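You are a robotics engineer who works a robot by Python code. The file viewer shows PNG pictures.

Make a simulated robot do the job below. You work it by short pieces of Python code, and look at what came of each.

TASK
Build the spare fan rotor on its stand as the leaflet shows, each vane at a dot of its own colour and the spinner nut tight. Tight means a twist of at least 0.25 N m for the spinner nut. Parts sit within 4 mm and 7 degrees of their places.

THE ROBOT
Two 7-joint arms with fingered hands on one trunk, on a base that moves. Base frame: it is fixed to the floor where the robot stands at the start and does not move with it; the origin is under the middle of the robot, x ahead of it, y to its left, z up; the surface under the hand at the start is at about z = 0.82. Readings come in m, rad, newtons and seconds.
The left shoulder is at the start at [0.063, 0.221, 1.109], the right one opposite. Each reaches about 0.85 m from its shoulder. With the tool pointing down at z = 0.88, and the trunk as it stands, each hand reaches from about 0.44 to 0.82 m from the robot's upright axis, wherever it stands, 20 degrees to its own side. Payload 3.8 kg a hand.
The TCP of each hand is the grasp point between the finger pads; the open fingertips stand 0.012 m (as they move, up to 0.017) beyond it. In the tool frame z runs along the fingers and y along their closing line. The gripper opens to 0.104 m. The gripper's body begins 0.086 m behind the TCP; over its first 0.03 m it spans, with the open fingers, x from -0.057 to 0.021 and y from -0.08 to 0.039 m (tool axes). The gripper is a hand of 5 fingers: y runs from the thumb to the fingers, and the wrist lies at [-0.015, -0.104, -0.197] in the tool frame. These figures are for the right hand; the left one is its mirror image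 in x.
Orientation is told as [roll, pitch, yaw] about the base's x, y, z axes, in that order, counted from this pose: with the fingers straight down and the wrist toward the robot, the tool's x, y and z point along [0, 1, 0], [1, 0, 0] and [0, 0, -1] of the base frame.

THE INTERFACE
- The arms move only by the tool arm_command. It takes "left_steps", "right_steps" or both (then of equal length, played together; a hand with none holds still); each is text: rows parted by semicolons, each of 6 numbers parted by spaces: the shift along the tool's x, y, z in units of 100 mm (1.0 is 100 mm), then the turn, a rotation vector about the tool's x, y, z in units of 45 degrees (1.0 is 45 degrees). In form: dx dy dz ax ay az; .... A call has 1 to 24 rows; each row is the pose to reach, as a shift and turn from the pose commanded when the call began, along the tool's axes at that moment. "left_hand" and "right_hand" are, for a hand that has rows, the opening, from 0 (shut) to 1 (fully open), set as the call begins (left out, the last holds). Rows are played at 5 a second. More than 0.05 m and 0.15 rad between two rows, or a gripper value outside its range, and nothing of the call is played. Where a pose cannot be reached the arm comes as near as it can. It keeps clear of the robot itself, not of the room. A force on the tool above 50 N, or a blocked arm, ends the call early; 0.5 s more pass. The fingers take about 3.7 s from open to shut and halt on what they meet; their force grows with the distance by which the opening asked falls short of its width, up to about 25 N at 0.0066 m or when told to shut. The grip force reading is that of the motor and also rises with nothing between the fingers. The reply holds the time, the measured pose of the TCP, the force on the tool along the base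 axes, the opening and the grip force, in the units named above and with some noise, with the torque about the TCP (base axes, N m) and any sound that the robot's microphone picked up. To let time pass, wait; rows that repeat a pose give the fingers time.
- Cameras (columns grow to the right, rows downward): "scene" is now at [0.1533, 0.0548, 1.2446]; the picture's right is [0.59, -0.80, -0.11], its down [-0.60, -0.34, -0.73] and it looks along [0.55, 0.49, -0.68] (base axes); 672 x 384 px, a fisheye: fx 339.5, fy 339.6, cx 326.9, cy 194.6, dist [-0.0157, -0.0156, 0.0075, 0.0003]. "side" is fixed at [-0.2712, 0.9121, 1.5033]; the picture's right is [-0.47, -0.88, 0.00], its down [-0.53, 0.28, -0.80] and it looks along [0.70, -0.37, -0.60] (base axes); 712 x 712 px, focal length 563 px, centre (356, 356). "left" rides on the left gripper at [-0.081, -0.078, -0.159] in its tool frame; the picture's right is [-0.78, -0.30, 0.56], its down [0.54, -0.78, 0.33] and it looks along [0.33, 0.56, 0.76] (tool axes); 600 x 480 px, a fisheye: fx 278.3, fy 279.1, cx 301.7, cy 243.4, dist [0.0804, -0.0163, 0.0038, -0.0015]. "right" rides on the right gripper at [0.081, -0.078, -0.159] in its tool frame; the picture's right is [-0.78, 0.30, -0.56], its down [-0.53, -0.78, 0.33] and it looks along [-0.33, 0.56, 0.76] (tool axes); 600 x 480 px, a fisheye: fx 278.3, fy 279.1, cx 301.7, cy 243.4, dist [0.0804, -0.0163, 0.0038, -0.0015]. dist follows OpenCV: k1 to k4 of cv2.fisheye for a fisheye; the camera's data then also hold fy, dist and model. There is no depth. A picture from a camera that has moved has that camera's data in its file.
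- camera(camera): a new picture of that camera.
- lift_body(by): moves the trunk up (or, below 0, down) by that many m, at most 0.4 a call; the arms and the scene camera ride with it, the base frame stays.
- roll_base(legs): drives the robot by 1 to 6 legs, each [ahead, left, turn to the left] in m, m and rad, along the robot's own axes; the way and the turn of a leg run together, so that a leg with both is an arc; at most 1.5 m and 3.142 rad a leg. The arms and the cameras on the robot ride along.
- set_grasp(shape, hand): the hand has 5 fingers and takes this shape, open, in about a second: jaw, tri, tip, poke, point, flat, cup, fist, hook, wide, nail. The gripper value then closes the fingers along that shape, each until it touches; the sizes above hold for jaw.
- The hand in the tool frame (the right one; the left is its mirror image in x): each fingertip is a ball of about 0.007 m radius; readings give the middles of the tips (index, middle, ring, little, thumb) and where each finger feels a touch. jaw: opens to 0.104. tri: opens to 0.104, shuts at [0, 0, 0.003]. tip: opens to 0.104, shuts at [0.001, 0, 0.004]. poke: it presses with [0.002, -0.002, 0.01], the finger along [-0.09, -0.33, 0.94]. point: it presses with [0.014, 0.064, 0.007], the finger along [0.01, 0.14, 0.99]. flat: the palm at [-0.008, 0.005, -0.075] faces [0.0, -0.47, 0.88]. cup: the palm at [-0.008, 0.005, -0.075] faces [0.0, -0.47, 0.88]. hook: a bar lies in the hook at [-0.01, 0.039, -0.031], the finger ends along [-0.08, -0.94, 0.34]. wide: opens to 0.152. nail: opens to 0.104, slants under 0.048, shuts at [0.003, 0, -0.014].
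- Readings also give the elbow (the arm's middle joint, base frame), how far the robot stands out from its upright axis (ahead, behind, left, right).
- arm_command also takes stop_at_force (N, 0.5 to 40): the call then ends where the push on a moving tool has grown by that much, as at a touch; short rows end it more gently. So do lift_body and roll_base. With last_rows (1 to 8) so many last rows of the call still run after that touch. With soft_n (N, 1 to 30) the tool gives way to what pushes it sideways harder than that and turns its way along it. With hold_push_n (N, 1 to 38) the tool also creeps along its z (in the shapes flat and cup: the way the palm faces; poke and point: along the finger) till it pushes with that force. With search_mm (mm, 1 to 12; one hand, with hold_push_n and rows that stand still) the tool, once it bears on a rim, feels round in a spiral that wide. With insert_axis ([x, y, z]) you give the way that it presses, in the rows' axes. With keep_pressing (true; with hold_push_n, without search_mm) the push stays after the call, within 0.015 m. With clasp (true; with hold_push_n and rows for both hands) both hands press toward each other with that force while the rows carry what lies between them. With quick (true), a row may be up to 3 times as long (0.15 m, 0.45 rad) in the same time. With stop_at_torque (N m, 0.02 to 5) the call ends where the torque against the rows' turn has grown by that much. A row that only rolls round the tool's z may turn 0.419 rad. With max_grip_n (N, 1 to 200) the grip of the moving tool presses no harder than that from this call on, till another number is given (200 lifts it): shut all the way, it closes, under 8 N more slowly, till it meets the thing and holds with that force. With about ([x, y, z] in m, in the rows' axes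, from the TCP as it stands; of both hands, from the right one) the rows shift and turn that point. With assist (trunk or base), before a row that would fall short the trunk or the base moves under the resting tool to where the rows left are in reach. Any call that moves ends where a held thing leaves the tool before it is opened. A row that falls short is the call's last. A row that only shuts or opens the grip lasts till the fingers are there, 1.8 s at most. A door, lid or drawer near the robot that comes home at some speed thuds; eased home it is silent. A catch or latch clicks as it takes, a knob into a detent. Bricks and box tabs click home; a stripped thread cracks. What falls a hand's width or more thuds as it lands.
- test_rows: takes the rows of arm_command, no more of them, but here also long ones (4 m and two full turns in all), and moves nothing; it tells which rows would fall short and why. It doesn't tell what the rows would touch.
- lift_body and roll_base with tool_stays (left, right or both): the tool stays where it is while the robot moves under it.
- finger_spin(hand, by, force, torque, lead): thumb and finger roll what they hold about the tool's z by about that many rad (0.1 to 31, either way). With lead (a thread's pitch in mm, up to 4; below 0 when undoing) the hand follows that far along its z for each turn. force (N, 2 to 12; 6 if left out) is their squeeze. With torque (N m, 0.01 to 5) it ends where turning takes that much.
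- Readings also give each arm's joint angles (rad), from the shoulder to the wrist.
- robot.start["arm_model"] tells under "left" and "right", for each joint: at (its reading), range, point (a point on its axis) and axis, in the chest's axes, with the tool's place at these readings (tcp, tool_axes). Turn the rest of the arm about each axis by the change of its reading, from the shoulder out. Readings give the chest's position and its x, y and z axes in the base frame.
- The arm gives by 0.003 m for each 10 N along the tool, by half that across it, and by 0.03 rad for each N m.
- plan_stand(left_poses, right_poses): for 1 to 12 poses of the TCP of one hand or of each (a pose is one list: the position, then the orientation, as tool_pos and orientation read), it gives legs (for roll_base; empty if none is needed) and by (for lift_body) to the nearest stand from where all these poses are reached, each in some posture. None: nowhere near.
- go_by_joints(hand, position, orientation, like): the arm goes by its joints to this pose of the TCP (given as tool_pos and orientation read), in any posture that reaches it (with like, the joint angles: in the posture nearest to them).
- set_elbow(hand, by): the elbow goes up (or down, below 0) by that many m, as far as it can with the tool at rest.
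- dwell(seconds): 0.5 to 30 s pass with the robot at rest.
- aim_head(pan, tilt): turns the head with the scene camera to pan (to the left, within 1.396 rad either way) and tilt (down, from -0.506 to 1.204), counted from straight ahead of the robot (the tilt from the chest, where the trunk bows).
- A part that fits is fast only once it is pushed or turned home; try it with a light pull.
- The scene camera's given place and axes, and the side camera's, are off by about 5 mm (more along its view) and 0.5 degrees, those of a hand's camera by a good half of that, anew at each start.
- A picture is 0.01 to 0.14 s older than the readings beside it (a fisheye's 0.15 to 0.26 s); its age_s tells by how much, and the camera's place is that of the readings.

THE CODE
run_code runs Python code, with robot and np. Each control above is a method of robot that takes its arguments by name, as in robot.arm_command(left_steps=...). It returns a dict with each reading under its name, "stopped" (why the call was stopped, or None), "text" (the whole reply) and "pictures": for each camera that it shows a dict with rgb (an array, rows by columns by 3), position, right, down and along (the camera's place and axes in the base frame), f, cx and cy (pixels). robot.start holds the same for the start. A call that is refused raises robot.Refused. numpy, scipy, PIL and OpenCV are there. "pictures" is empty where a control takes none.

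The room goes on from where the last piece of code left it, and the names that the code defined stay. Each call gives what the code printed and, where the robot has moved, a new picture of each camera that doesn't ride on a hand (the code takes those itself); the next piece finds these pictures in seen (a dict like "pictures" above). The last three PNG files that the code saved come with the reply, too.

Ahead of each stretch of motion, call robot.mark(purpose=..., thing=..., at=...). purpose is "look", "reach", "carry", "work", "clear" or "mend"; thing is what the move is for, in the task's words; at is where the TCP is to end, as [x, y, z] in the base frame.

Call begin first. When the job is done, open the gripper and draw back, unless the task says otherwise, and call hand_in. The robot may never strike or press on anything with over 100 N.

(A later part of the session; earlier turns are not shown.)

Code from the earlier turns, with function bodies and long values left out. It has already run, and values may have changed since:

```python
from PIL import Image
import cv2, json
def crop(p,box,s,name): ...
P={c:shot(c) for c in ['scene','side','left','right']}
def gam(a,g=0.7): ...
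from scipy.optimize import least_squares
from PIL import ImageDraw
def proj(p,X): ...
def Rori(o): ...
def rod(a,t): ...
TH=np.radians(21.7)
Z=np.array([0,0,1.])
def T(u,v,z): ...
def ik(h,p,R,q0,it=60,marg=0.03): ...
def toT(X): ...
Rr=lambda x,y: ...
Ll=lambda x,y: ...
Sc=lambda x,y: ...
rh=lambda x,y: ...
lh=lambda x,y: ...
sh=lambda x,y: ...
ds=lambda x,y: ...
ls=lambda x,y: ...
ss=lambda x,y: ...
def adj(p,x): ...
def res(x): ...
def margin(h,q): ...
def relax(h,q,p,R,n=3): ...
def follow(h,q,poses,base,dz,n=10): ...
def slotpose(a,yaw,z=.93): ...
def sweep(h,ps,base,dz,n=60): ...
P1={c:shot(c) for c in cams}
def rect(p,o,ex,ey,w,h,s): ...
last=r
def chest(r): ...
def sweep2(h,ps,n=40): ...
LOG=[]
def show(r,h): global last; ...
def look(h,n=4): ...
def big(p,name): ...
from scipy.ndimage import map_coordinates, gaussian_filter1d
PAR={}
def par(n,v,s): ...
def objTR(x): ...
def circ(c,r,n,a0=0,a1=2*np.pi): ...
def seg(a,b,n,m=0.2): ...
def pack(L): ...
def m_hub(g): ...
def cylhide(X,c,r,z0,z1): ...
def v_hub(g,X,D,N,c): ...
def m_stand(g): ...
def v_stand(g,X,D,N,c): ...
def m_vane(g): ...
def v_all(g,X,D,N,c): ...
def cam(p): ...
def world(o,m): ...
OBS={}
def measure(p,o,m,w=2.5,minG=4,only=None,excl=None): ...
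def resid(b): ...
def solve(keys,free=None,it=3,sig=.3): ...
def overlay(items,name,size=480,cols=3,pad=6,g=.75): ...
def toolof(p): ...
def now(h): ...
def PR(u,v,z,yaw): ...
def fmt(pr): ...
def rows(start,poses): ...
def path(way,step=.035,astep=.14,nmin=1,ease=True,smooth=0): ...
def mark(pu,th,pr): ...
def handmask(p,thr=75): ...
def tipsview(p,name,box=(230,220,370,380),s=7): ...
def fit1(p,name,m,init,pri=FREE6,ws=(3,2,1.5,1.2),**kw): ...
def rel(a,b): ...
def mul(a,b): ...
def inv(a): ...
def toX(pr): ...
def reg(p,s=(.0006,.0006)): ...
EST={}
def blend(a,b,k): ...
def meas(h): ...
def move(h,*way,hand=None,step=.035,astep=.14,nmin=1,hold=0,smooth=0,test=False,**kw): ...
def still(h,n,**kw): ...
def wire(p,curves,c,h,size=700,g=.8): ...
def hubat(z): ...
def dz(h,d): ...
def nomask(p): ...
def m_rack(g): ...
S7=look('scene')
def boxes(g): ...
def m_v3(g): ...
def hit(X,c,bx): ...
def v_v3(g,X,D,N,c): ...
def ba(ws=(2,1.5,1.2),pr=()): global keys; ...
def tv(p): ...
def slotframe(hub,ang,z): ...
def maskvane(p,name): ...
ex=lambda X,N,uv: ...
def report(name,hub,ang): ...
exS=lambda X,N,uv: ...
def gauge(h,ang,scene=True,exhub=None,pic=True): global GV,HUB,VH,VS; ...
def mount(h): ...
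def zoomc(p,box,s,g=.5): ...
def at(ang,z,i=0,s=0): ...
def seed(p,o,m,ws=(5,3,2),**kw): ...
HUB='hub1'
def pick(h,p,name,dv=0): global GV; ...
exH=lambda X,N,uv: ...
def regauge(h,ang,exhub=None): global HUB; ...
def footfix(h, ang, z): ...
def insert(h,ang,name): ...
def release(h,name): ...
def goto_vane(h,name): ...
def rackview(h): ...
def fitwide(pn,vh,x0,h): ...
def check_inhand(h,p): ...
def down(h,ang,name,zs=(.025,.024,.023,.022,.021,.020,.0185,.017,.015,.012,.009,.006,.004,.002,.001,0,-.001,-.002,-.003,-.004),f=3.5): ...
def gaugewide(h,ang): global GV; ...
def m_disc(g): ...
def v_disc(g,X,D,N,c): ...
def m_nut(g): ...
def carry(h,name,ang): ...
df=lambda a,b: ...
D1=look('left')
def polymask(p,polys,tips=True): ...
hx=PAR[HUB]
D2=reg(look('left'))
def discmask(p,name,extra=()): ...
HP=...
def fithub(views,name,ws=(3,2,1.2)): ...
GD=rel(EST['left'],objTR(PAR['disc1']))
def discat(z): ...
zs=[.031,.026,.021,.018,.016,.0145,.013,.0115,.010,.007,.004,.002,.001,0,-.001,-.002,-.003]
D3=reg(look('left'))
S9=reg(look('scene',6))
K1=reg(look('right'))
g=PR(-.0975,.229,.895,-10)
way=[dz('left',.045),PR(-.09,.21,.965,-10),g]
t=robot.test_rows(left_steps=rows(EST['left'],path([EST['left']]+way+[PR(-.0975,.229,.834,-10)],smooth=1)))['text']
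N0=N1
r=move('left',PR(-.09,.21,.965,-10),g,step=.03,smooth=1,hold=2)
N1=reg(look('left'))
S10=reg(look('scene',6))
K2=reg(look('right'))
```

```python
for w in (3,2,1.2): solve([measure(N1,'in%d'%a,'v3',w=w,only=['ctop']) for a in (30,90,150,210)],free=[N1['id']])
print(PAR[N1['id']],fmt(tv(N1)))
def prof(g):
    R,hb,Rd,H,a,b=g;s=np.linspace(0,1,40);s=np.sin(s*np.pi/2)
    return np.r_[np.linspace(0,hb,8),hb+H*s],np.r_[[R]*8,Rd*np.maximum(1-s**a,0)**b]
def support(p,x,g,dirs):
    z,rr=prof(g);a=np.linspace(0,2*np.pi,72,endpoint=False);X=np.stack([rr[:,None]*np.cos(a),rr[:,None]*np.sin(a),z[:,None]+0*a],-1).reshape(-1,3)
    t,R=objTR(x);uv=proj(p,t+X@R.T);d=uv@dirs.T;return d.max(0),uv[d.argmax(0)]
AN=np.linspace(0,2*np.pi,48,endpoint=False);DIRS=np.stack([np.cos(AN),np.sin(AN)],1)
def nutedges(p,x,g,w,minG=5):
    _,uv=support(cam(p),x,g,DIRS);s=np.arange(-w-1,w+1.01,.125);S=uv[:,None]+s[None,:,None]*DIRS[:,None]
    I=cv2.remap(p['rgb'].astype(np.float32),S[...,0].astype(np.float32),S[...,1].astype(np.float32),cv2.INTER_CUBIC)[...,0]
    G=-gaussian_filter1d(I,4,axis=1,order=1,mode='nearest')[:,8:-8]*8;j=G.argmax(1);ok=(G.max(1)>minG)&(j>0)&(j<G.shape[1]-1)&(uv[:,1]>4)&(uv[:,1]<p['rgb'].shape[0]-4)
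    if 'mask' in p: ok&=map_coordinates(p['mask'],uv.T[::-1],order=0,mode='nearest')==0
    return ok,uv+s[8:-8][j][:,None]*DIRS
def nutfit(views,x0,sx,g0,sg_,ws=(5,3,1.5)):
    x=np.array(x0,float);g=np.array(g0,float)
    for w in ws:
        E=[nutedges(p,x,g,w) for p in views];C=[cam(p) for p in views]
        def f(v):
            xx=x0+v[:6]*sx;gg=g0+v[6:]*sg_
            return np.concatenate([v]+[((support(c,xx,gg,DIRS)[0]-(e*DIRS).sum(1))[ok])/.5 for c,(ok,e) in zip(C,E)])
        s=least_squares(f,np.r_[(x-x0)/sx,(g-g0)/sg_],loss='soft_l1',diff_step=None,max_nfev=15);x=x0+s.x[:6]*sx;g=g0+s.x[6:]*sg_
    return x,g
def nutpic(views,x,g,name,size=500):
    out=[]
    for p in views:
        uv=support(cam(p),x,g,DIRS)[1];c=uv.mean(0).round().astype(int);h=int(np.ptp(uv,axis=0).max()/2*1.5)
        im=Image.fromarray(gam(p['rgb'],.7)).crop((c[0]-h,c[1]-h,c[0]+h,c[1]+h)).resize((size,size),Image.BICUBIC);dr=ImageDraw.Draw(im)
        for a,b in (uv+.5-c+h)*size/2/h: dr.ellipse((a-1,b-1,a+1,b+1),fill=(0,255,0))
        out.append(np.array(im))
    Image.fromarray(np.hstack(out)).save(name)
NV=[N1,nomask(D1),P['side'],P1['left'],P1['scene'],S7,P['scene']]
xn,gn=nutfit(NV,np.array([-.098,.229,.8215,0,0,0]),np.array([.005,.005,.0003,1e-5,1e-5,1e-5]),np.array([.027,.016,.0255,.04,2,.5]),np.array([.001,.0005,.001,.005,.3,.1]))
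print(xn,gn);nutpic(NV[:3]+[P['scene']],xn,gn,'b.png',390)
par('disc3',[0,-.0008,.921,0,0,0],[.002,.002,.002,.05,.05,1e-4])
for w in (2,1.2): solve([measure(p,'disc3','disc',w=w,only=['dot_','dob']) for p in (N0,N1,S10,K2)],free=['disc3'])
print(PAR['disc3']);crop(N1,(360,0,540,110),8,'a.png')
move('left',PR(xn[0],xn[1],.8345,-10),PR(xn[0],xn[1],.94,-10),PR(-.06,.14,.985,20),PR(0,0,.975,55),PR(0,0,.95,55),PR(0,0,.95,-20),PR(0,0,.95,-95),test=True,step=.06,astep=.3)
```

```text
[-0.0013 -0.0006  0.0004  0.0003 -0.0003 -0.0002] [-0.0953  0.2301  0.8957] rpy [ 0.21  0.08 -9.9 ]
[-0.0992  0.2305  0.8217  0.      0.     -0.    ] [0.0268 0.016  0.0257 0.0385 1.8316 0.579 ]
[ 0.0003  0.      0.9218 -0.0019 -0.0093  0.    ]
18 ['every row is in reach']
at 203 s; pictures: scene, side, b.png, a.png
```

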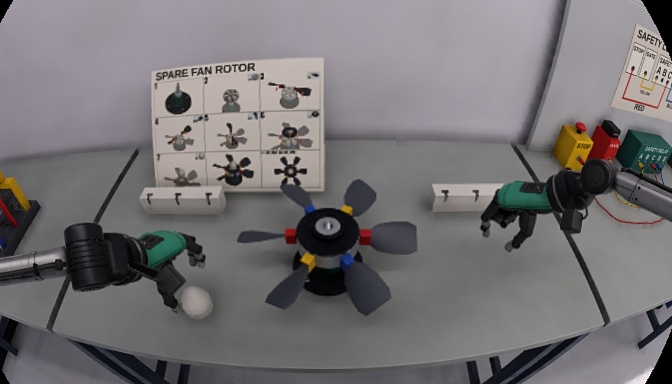

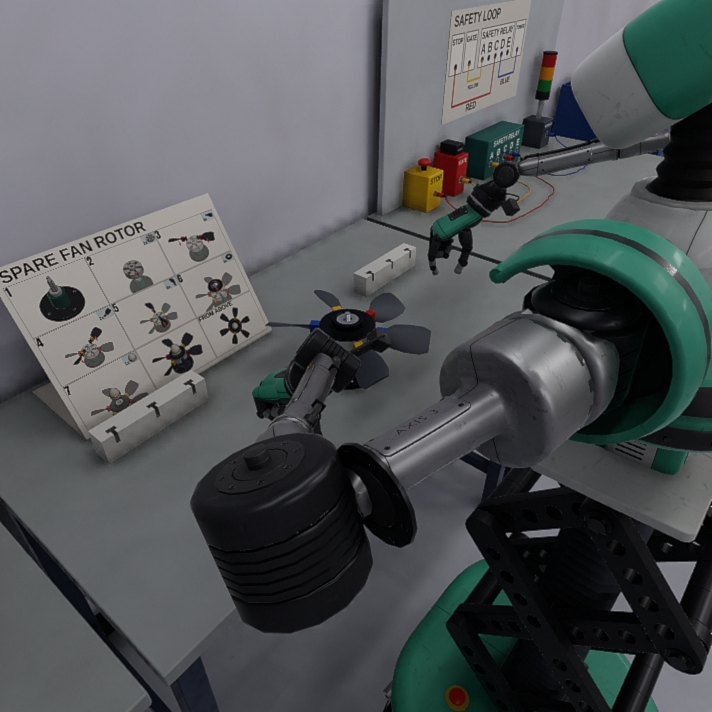

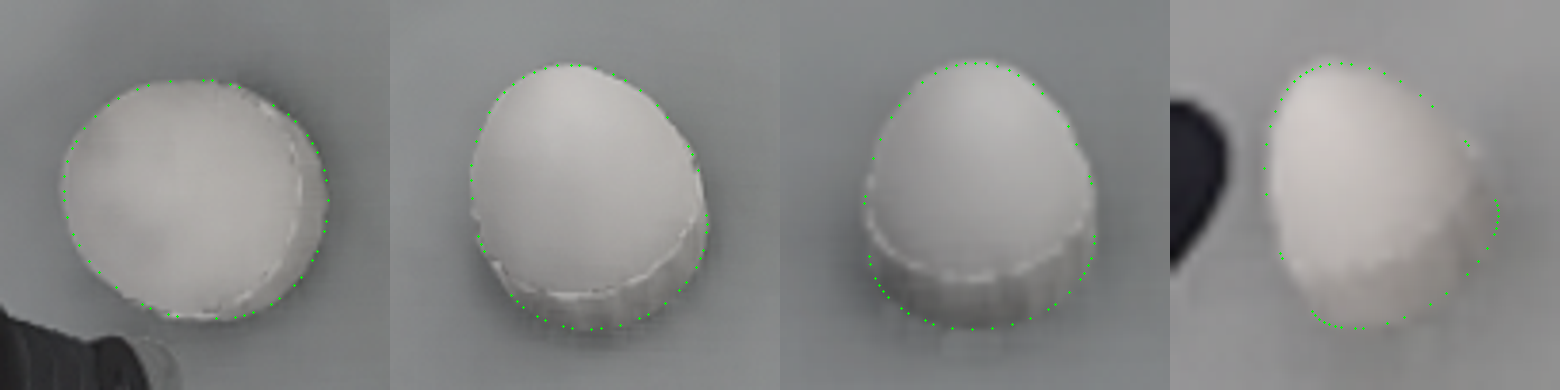

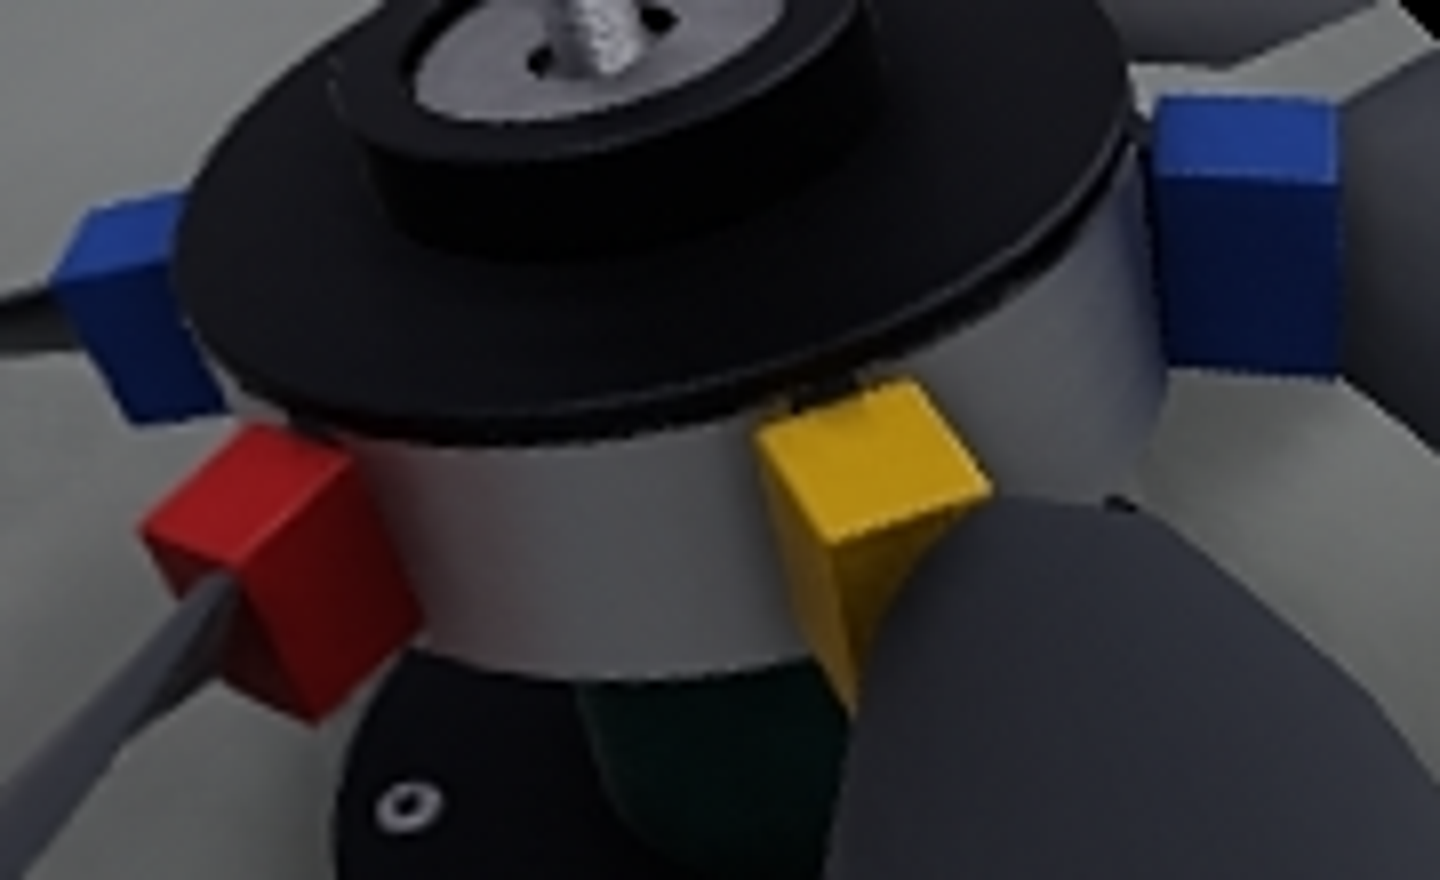

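```python
EST['left']=blend(tv(N1),EST['left'],.2);g=PR(xn[0],xn[1],.8345,-10);mark('reach','spinner nut',g)
r=move('left',g,step=.01,stop_at_force=4,hand=.68)
if not r['stopped'] and 'left_touch' not in r['text']:
    r=still('left',1,hand=0)
N2=reg(look('left'));big(N2,'a.png')
```

```text
t 206.2 stopped: None | T [-0.0986  0.2298  0.8345] rp [-0.003, -0.004] yaw -10.13 F [0.1, 1.0, -0.2] M [0.0, 0.02, -0.01] open 0.0719 grip 0.0
   > left joints allow a turn about the tool's z of: [0.349, -2.094]
   meas [-0.0997  0.2299  0.8344] rpy [-0.22 -0.07 -9.96]  est [-0.0994  0.2303  0.8345] rpy [-0.08 -0.02 -9.99]
t 208.1 stopped: None | T [-0.0986  0.2299  0.8344] rp [-0.003, -0.004] yaw -10.13 F [-0.1, -0.1, -0.1] M [0.03, 0.01, 0.01] open 0.0401 grip 25.2
   > left_mean force: [-0.03, -0.03, 0.08]
   > left_touch: [[-0.0074, 0.0214, 0.0042], [0.0089, 0.0229, 0.0037], -, -, [0.0016, -0.0288, 0.0023]]
   > right_mean force: [0.11, 0.06, -0.02]
   > left joints allow a turn about the tool's z of: [0.349, -2.094]
   meas [-0.0997  0.23    0.8344] rpy [-0.21 -0.08 -9.96]  est [-0.0995  0.2302  0.8344] rpy [-0.12 -0.04 -9.98]
at 208 s; pictures: scene, side, a.png
```

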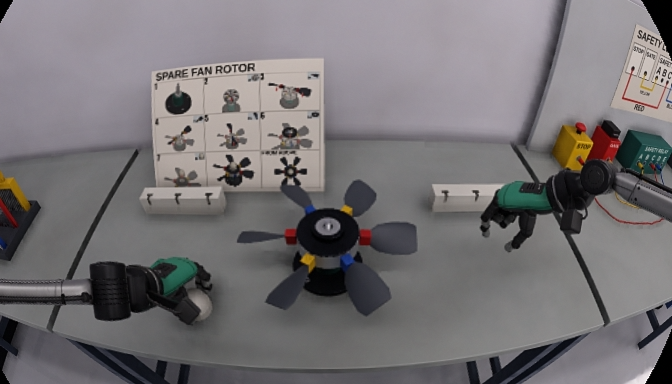

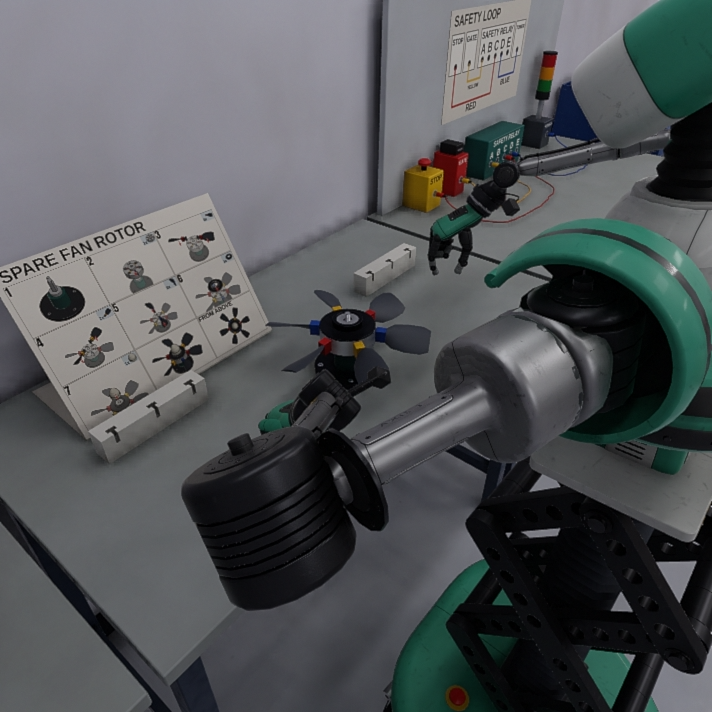

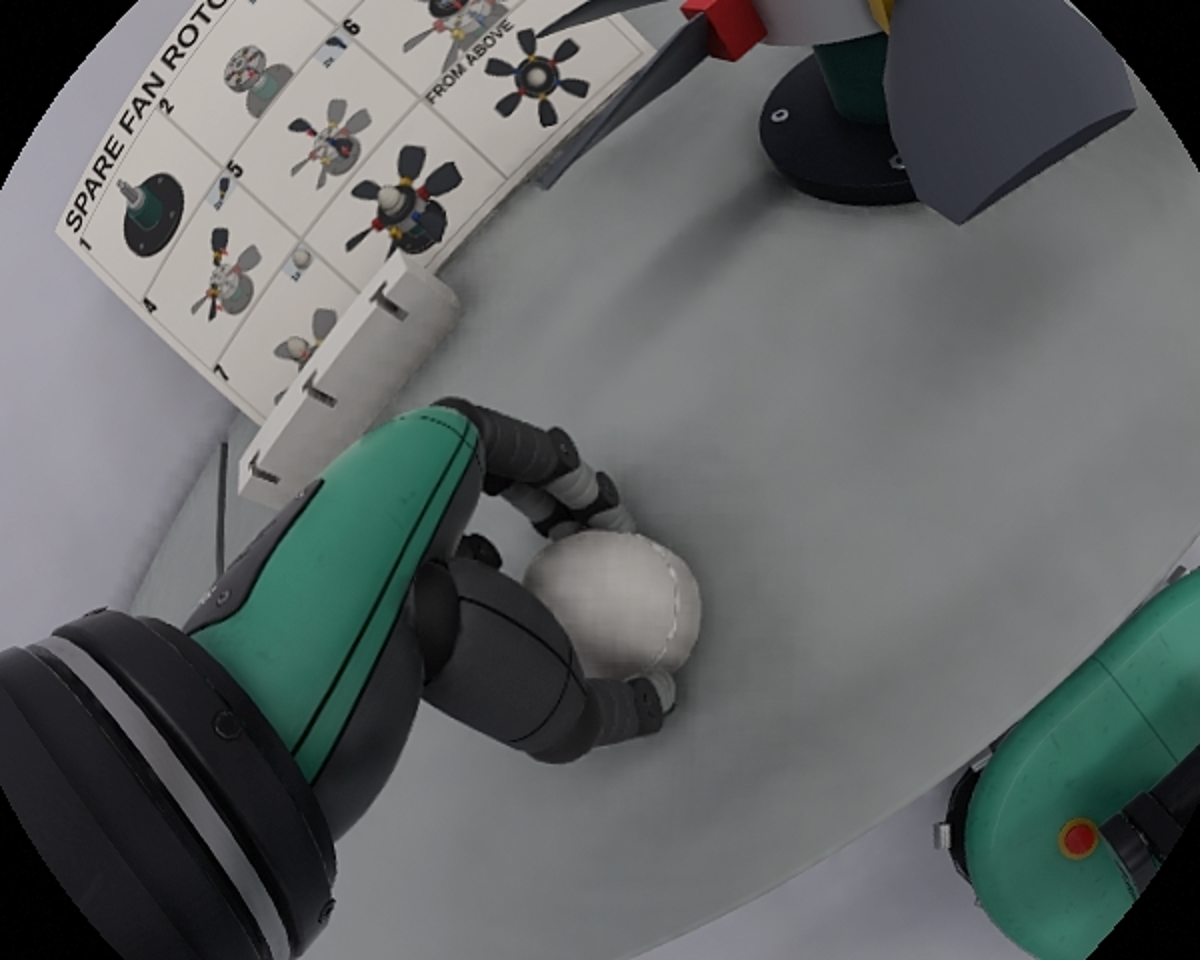

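```python
SU,SV=-.0004,-.0009
GN=(np.array([.001,-.0027,.0128]),np.diag([1.,-1,-1]))
def nutat(z,yaw):
    R=Rori([0,0,TH+np.radians(yaw)])@np.diag([1.,-1,-1]);return mul((T(SU,SV,z),R),inv(GN))
mark('carry','spinner nut',nutat(.945,55))
r=move('left',PR(xn[0],xn[1],.935,-5),PR(-.065,.15,.982,18),PR(-.01,.02,.982,50),nutat(.9555,55),step=.03,smooth=1,hold=2);print(r['left_joint angles'])
N3=reg(look('left'));S11=reg(look('scene',6));E11=reg(look('side',6));K3=reg(look('right'));big(N3,'a.png')
nutpic([N3,S11,E11,K3],toX(mul(EST['left'],GN)),gn,'b.png',390)
```

```text
t 211.6 stopped: None | T [0.0002 0.     0.9671] rp [-0.002, -0.002] yaw 54.68 F [0.2, 0.1, -0.9] M [0.01, 0.01, 0.05] open 0.0393 grip 25.5
   > left_mean force: [0.59, 0.21, -0.72]
   > left_touch: [[-0.0069, 0.0219, 0.0042], [0.0084, 0.0228, 0.0038], -, -, [0.0016, -0.0293, 0.0031]]
   > right_mean force: [-0.12, -0.14, -0.16]
   > left joints allow a turn about the tool's z of: [4.712, -1.047]
   meas [0.0007 0.0002 0.9677] rpy [-0.12 -0.01 54.97]  est [0.0015 0.0006 0.9681] rpy [-0.04 -0.   54.99]
[1.709, 0.141, -1.789, 1.531, 1.176, -1.817, 2.323]
at 212 s; pictures: scene, side, a.png, b.png
```

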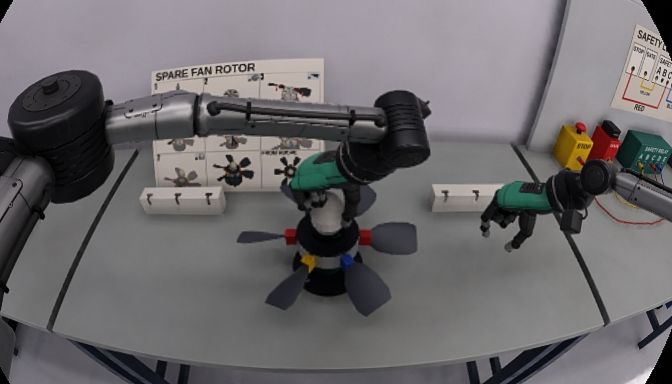

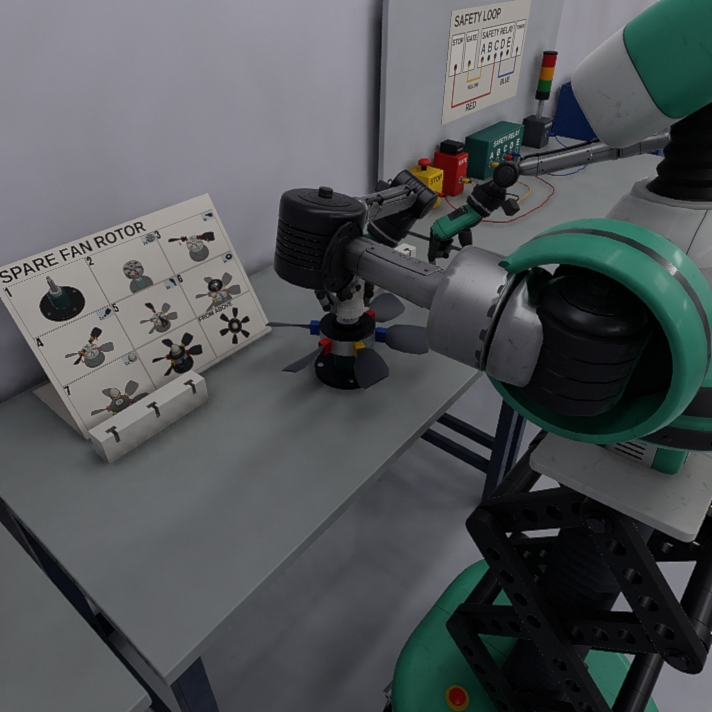

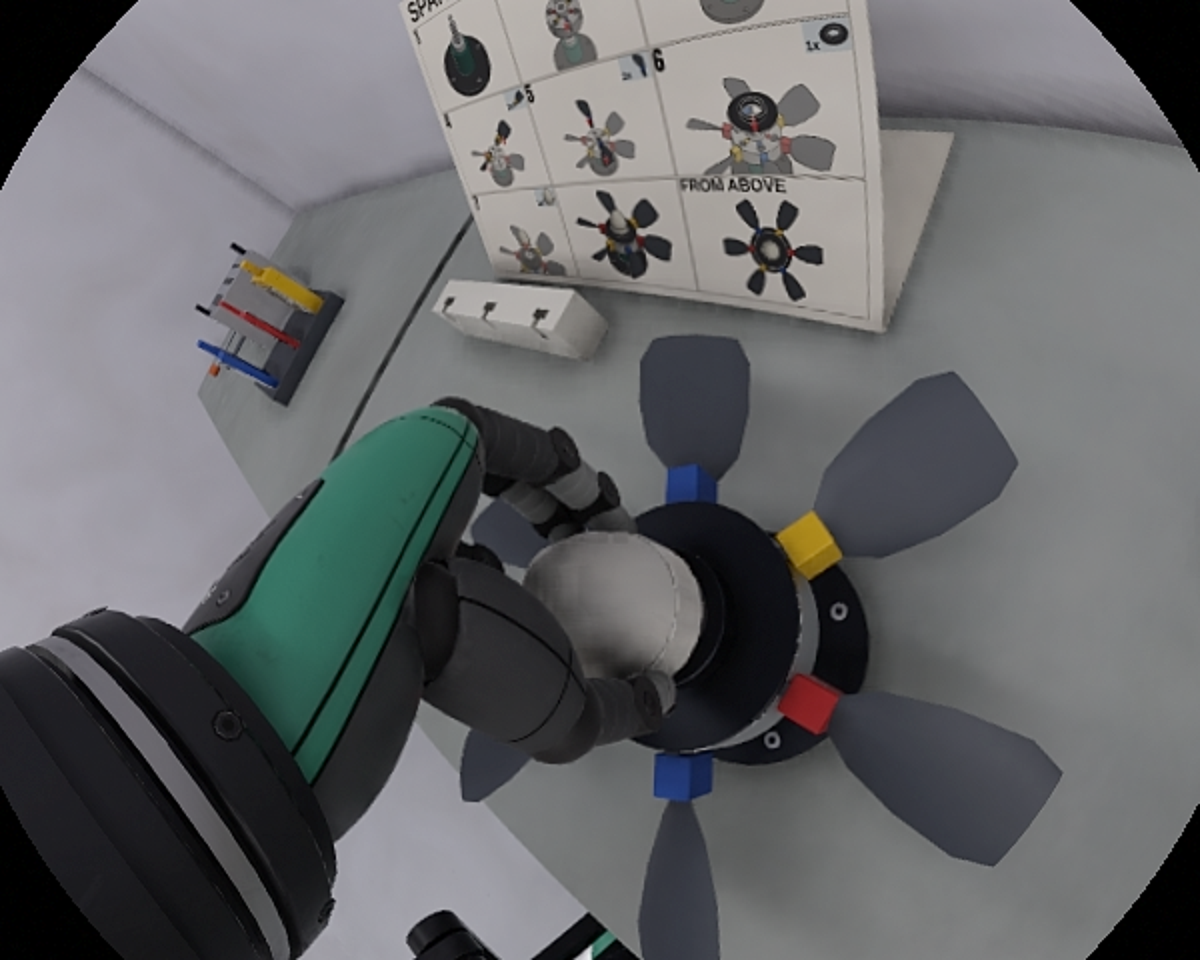

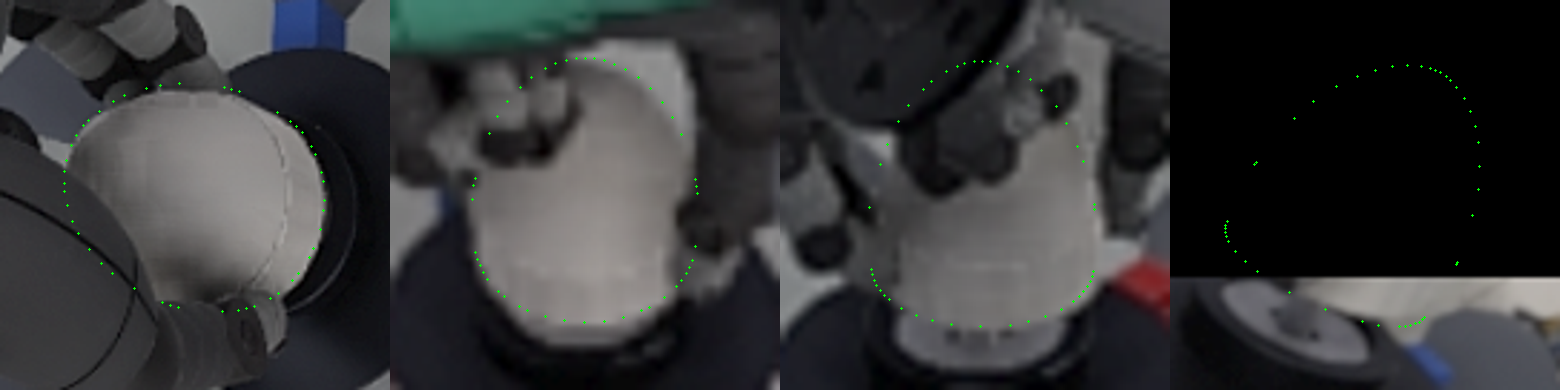

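```python
def localize(p,angs,ws=(3,2,1.2),bolts=True):
    for w in ws:
        kk=[measure(p,'in%d'%a,'v3',w=w,only=['ctop']) for a in angs]
        if w<2.5:
            kk.append(measure(p,'disc3','disc',w=w,only=['dot_','dob'],minG=8))
            if bolts: kk.append(measure(p,'stand','stand',w=w,only=['bolt'],minG=15))
        solve(kk,free=[p['id']])
localize(N3,(30,330,270,210));localize(S11,(90,150,210,270));localize(E11,(30,90,150,210));localize(K3,(210,270,330))
for p in (N3,S11,E11,K3): print(PAR[p['id']])
NP=[[(230,270),(258,288),(280,305),(297,336),(338,332),(342,350),(330,366),(295,380),(230,400)]]
N3m=polymask(nomask(N3),NP)
x0=toX(mul(tv(N3),GN));print(x0)
sx=np.array([.001,.001,.0005,.01,.01,1e-5]);tiny=np.full(6,1e-6)
xa,_=nutfit([N3m],x0,sx,gn,tiny,ws=(3,1.5));print(xa)
xb,_=nutfit([N3m,S11,K3],x0,sx,gn,tiny,ws=(2,1.5));print(xb)
print('in hand',rel(tv(N3),objTR(xb))[0])
# the stud's top in earlier close pictures
for p in [q for q in LOG if 'id' in q and abs(toT(q['position'])[1])<.2 and q['position'][2]<1.15 and q is not N3 and q is not D2][::3]:
    par('st2',PAR['stand'],[.002,.002,1e-5,1e-5,1e-5,1e-5])
    for w in (2,1.2):
        k=measure(nomask(p),'st2','stand',w=w,only=['stud'],minG=2)
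        if k: solve([k],free=['st2'])
    print(p['cam'],round(np.degrees(p['ori'][2]-TH)),PAR['st2'][:2],len(OBS[k]['idx']) if k else 0)
nutpic([N3,S11,E11,K3],xb,gn,'b.png',390)
```

```text
[-0.0002 -0.0005  0.001   0.0001  0.0001  0.0003]
[-0.0004 -0.0001  0.0003  0.0001 -0.0002  0.0001]
[-0.0003  0.0003 -0.     -0.0002 -0.0003  0.0001]
[ 0.0004  0.0008  0.0007 -0.0006  0.0001 -0.0002]
[-0.0007 -0.0003  0.955  -0.0001  0.0021  2.5299]
[-0.0017 -0.0013  0.9554  0.0034  0.0128  2.5299]
[-0.0016 -0.0012  0.955   0.006   0.0301  2.5299]
in hand [ 0.0012 -0.0039  0.0128]
right 0 [ 0.0001 -0.0011] 7
right -1 [-0.0002 -0.0017] 11
right 0 [ 0.0005 -0.0009] 11
left -1 [-0.0004 -0.0006] 9
left 49 [-0.0003 -0.0006] 12
right 59 [-0.0006 -0.0002] 9
left -60 [-0.    -0.001] 9
right -89 [-0.0006 -0.0009] 0
right -60 [-0.0005 -0.001 ] 9
left -10 [-0.0006 -0.0009] 0
at 212 s; pictures: b.png
```

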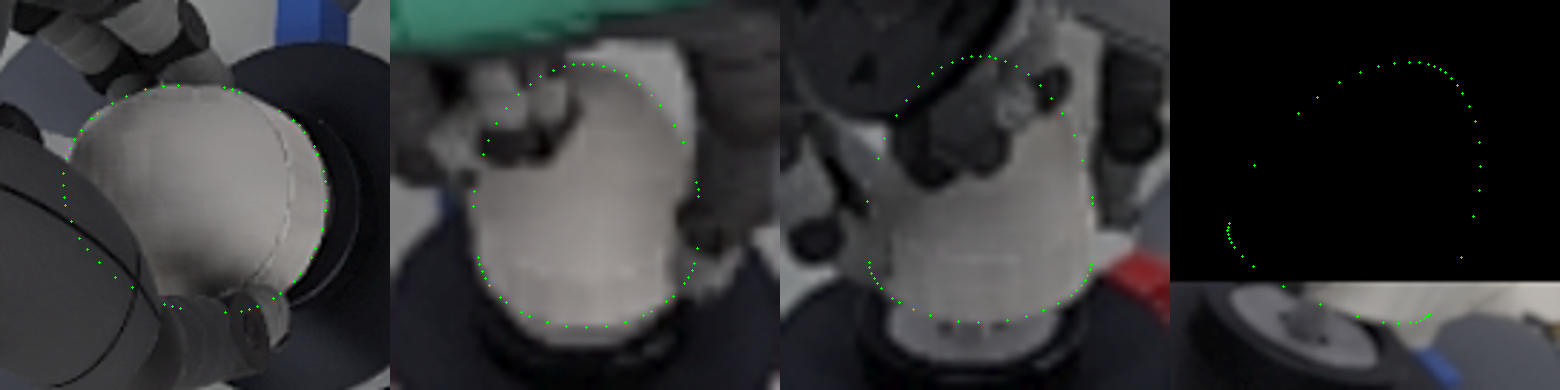

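```python
SU,SV=-.0002,-.0009;EST['left']=tv(N3);xm=(xa+xb)/2;xm[3:5]=[.003,.012];GN=rel(EST['left'],objTR(xm))
zs=[.953,.951,.9495,.948,.9465,.945,.9435,.942,.9405,.939,.9375,.936,.9345]
r=robot.arm_command(left_steps=rows(EST['left'],[nutat(z,55) for z in zs]),stop_at_force=4);show(r,'left');EST['left']=meas('left');print(toX(mul(EST['left'],GN)))
def nutlook(angs=(30,330,270,210)):
    p=reg(look('left'));s=reg(look('scene',4));k=reg(look('right'));e=reg(look('side',4))
    localize(p,angs);localize(s,(90,150,210,270));localize(k,(210,270,330))
    x0=toX(mul(tv(p),GN));x,_=nutfit([polymask(nomask(p),NP),k],x0,np.array([.001,.001,.001,.02,.02,1e-5]),gn,tiny,ws=(3,1.5));print('tool',fmt(tv(p)),'nut',x)
    nutpic([p,s,e,k],x,gn,'b.png',390);crop(k,(170,0,290,70),10,'a.png');return p,x
p,x=nutlook()
```

```text
t 213.7 stopped: stopped in row 8 (left hand): the force on the tool changed by as much as was asked; the commanded pose now lies on the row's line, as far along as the tool got | T [ 0.0034 -0.0004  0.96  ] rp [0.011, -0.005] yaw 54.79 F [0.4, 0.2, -1.1] M [-0.03, -0.01, 0.02] open 0.0388 grip 24.9
   > left_touch: [[-0.0081, 0.0223, 0.004], [0.0072, 0.0228, 0.0041], -, -, [0.0004, -0.0293, 0.0029]]
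   > left joints allow a turn about the tool's z of: [4.712, -1.047]
   > stopped in row 8 (left hand): the force on the tool changed by as much as was asked; the commanded pose now lies on the row's line, as far along as the tool got
[-0.0004 -0.0022  0.9474 -0.0008  0.0006  2.5266]
tool [0.0033 0.0021 0.9576] rpy [ 0.51 -0.22 54.76] nut [-0.0001 -0.0005  0.9445  0.0112  0.012   2.5266]
at 214 s; pictures: scene, side, b.png, a.png
```

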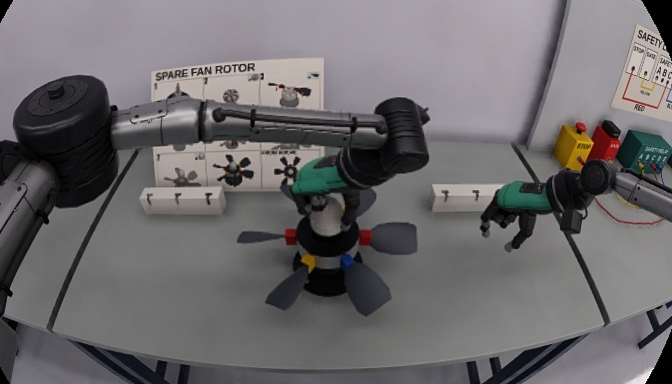

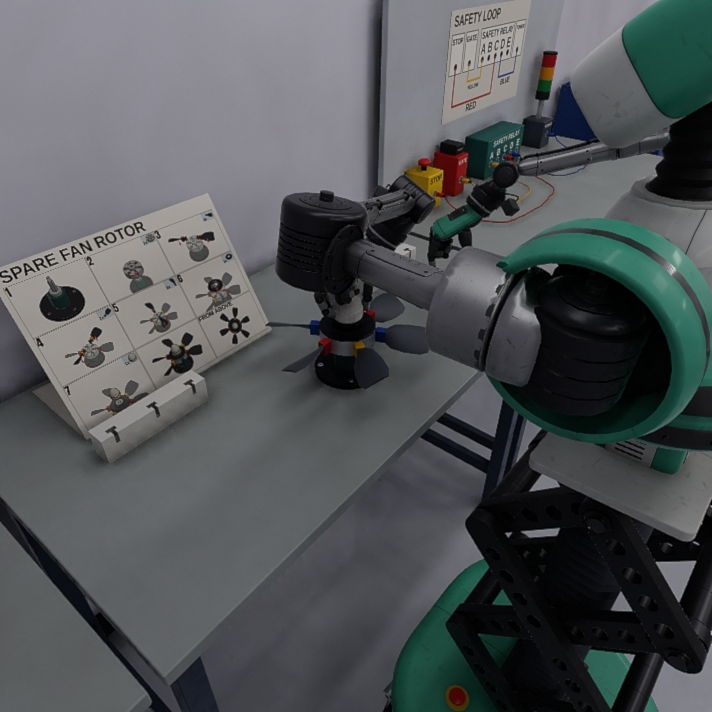

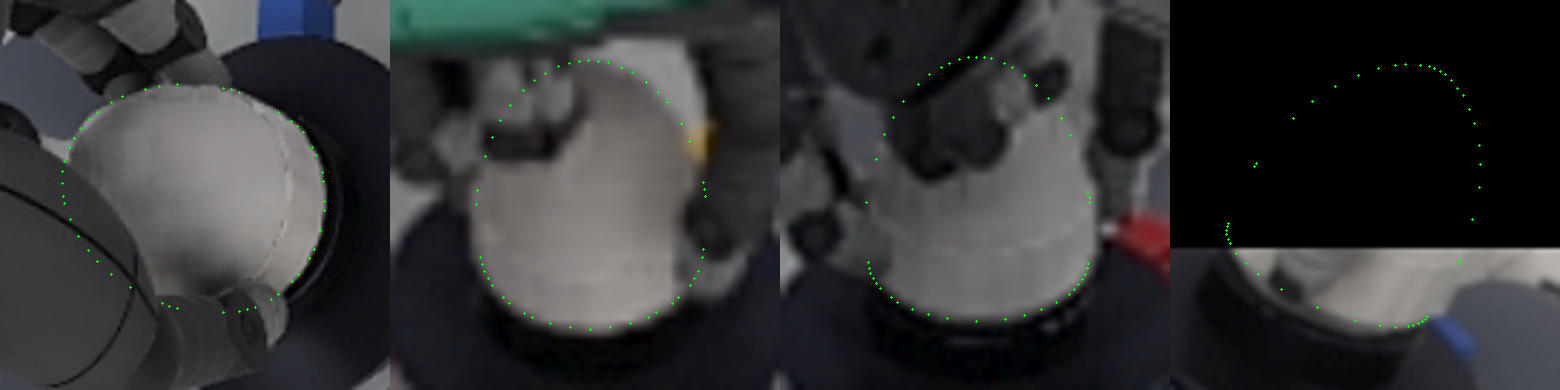

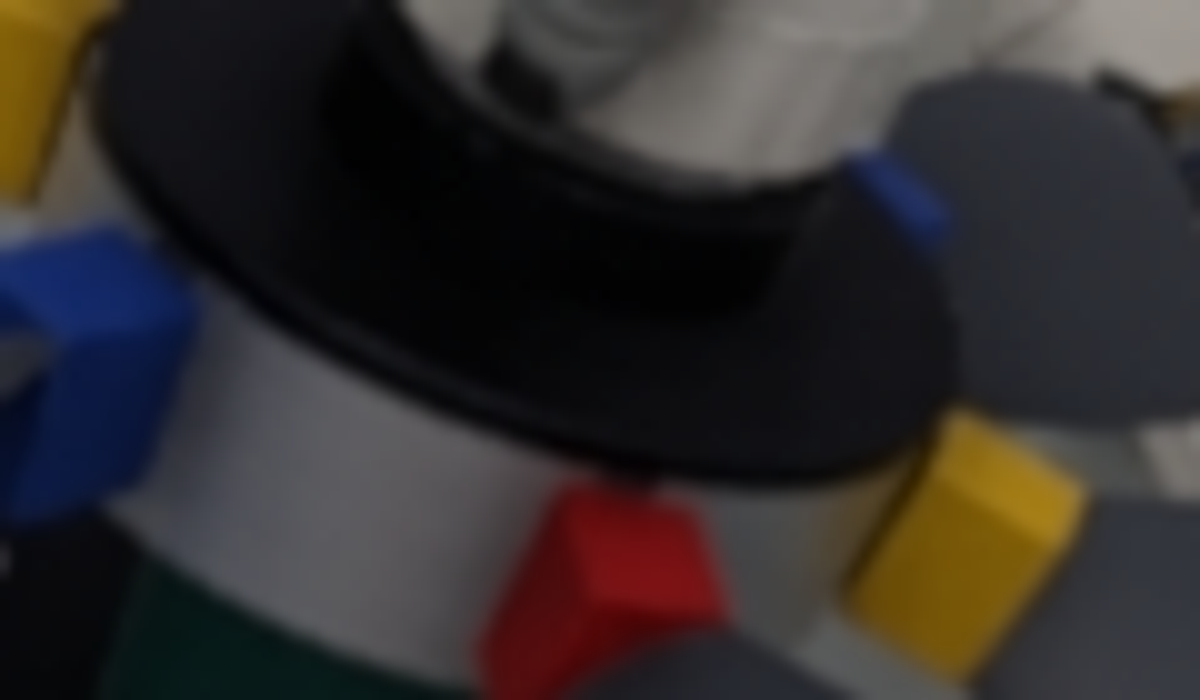

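```python
EST['left']=blend(EST['left'],tv(p),.4)
ax=mul(EST['left'],GN)[0]
def turnposes(st,ax,ang,n):
    w=np.ones(n);w[0]=w[-1]=.5
    return [(ax+rod(Z,a)@(st[0]-ax),rod(Z,a)@st[1]) for a in np.cumsum(w)/w.sum()*ang]
ps=turnposes(EST['left'],ax,-np.pi,23)
C,c=chest(last);q=np.array(last['left_joint angles'])
for pp in ps[1::3]:
    q,ok=ik('left',C.T@(pp[0]-c),C.T@pp[1],q);print(q.round(2),ok)
t=robot.test_rows(left_steps=rows(EST['left'],ps))['text'];print(t);assert t.startswith('every')
mark('work','spinner nut',ps[-1])
r=robot.arm_command(left_steps=rows(EST['left'],ps),hold_push_n=3,stop_at_torque=.25);show(r,'left');EST['left']=meas('left');print(toX(mul(EST['left'],GN)),r['left_joint angles'])
p,x=nutlook((30,90,150,210))
```

```text
[ 1.72  0.2  -1.82  1.62  1.1  -1.71  2.17] True
[ 1.76  0.33 -1.86  1.79  0.99 -1.47  1.87] True
[ 1.79  0.47 -1.89  1.89  0.94 -1.18  1.51] True
[ 1.81  0.57 -1.92  1.89  1.05 -0.86  1.03] True
[ 1.83  0.6  -1.96  1.8   1.47 -0.63  0.3 ] True
[ 1.71  0.59 -1.83  1.63  1.93 -0.76 -0.54] True
[ 1.61  0.49 -1.69  1.4   2.14 -1.07 -1.11] True
[ 1.58  0.36 -1.65  1.19  2.2  -1.34 -1.47] True
every row is in reach
left fingertips at the last pose, as now bent (base frame): [[0.467, 0.495, 0.956], [0.485, 0.49, 0.956], [0.507, 0.517, 1.025], [0.519, 0.514, 1.032], [0.49, 0.551, 0.957]]
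t 218.7 stopped: None | T [-0.0029 -0.0026  0.956 ] rp [0.01, -0.004] yaw -125.18 F [0.8, 4.1, 3.1] M [0.05, -0.02, 0.03] open 0.0387 grip 25.1
   > left_touch: [[-0.0072, 0.0204, 0.0044], [0.0068, 0.0211, 0.0038], -, -, [-0.0015, -0.0309, 0.0031]]
   > left joints allow a turn about the tool's z of: [1.571, -4.189]
[-0.0001 -0.0001  0.9439  0.0024  0.0006 -0.6122] [1.496, 0.36, -1.525, 1.187, 2.084, -1.388, -1.44]
tool [-0.0041 -0.0043  0.9555] rpy [   0.53   -0.07 -125.07] nut [-0.0004  0.0001  0.9429  0.0066 -0.0019 -0.6121]
at 219 s; pictures: scene, side, b.png, a.png
```

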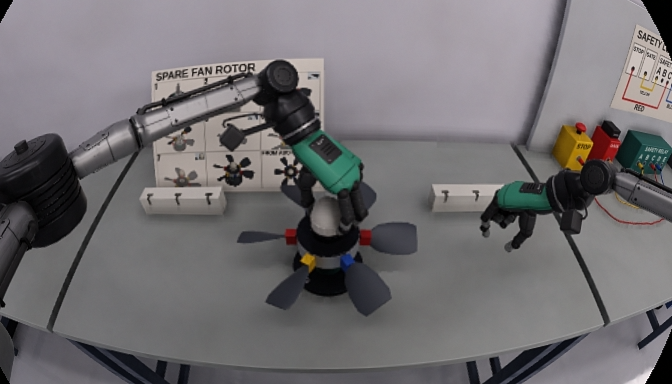

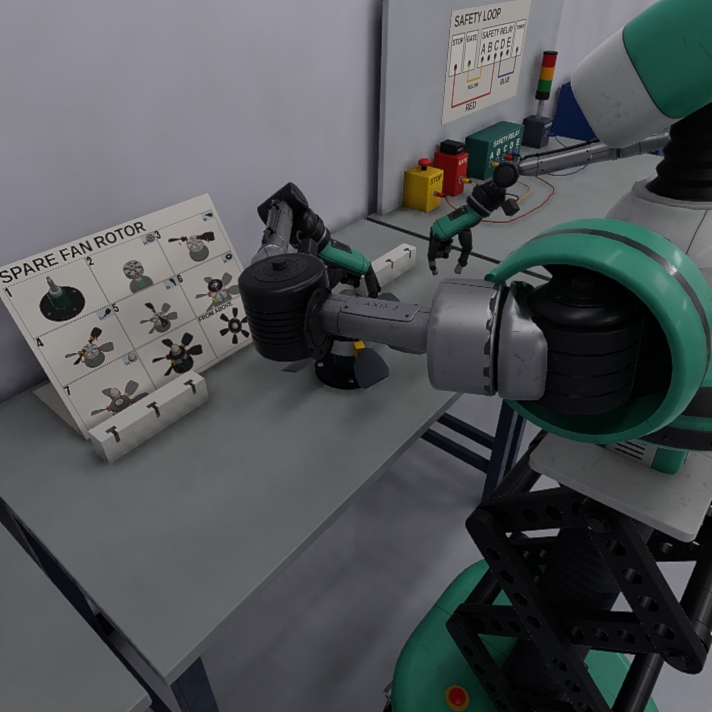

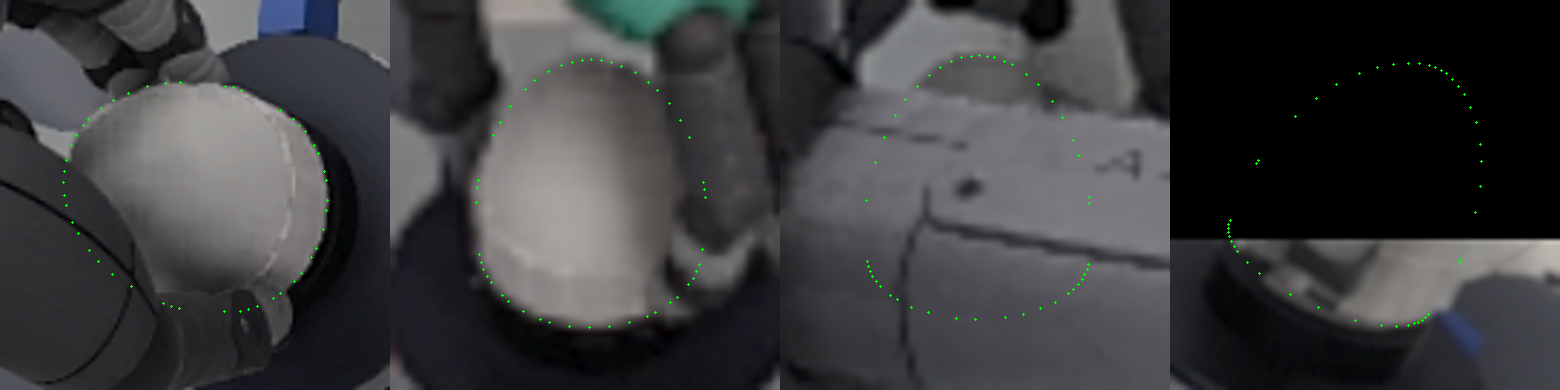

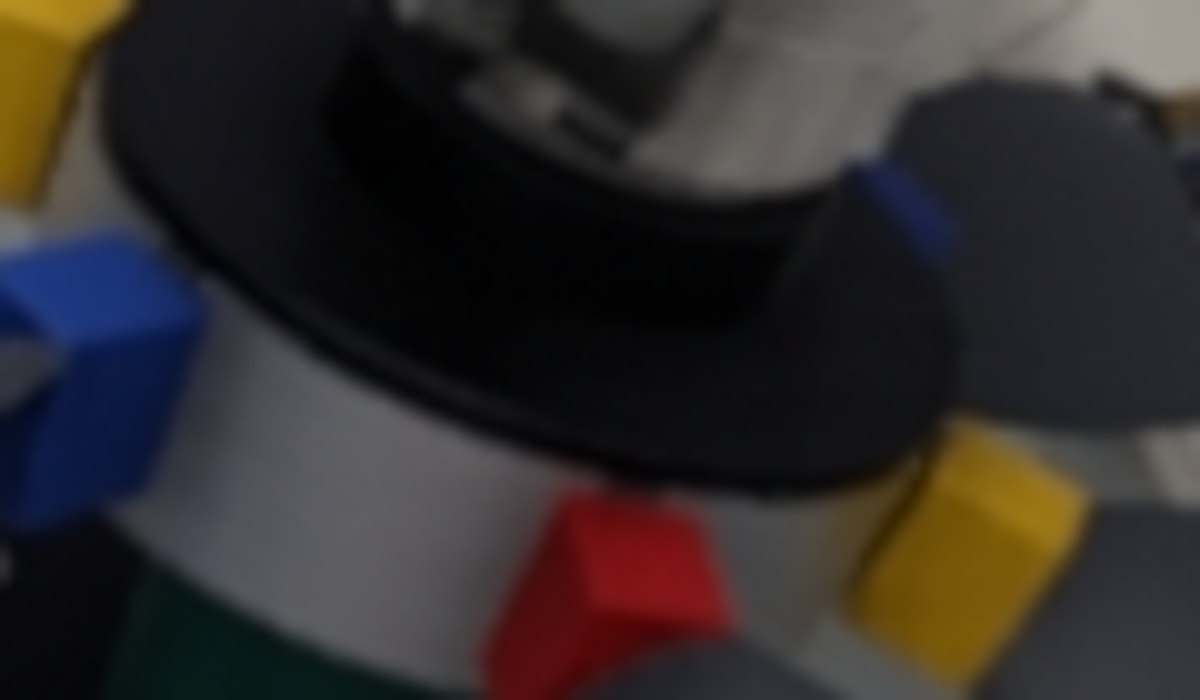

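```python
r=move('left',dz('left',.003),nmin=2,hold=2)
```

```text
t 219.8 stopped: None | T [-0.0031 -0.0025  0.9563] rp [0.01, -0.002] yaw -125.18 F [2.5, 3.6, -1.6] M [0.02, -0.01, 0.05] open 0.0383 grip 24.6
   > left_mean force: [2.17, 4.65, -1.28]
   > left_touch: [[-0.0089, 0.0201, 0.0043], [0.0073, 0.0208, 0.0043], -, -, [-0.0003, -0.0302, 0.0026]]
   > right_mean force: [0.0, -0.1, -0.29]
   > left joints allow a turn about the tool's z of: [1.571, -4.189]
   meas [-0.0036 -0.0025  0.9568] rpy [   0.46   -0.01 -125.09]  est [-0.0035 -0.0025  0.9586] rpy [   0.51   -0.03 -125.08]
at 220 s; pictures: scene, side
```

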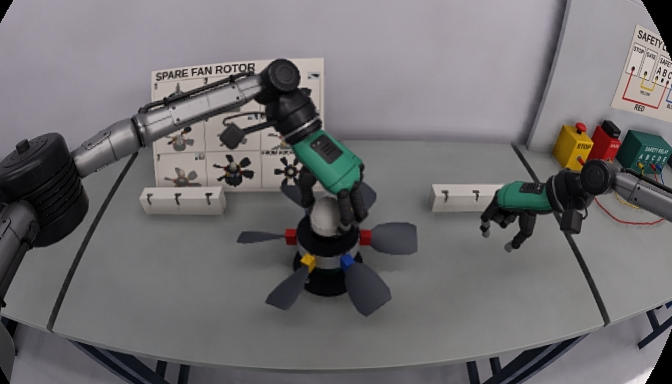

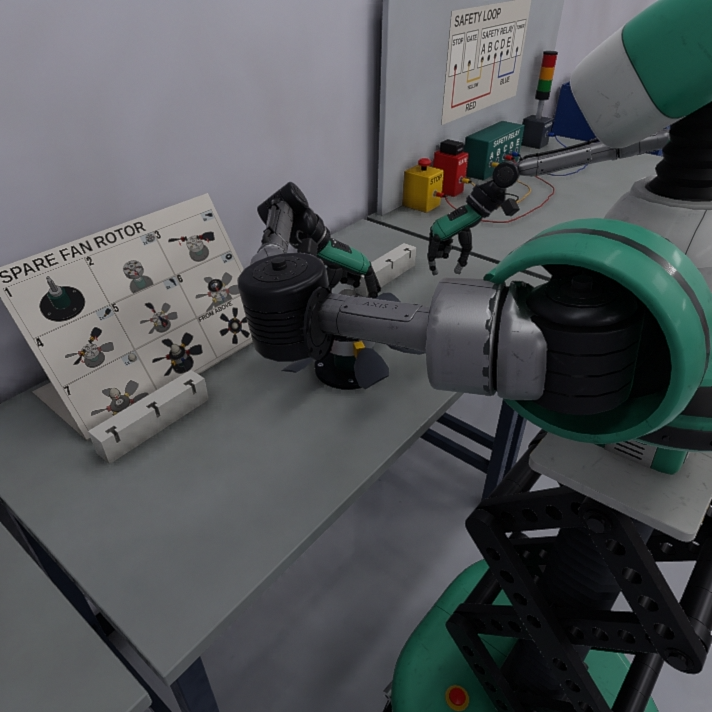

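```python
r=move('left',(EST['left'][0]+np.array([.0005,.001,.0025]),EST['left'][1]),nmin=2,hold=2)
```

```text
t 220.7 stopped: None | T [-0.0041 -0.003   0.9566] rp [0.01, -0.005] yaw -125.29 F [-1.0, 4.1, -5.2] M [0.0, 0.0, 0.04] open 0.0379 grip 24.7
   > left_mean force: [-0.27, 3.64, -5.6]
   > left_touch: [[-0.0078, 0.0201, 0.0038], [0.0069, 0.0214, 0.0043], -, -, [0.0002, -0.0311, 0.003]]
   > right_mean force: [0.3, -0.22, -0.24]
   > left joints allow a turn about the tool's z of: [1.571, -4.189]
   meas [-0.0042 -0.0029  0.9569] rpy [   0.59   -0.12 -125.12]  est [-0.0042 -0.0029  0.9569] rpy [   0.59   -0.12 -125.12]
at 221 s; pictures: scene, side
```

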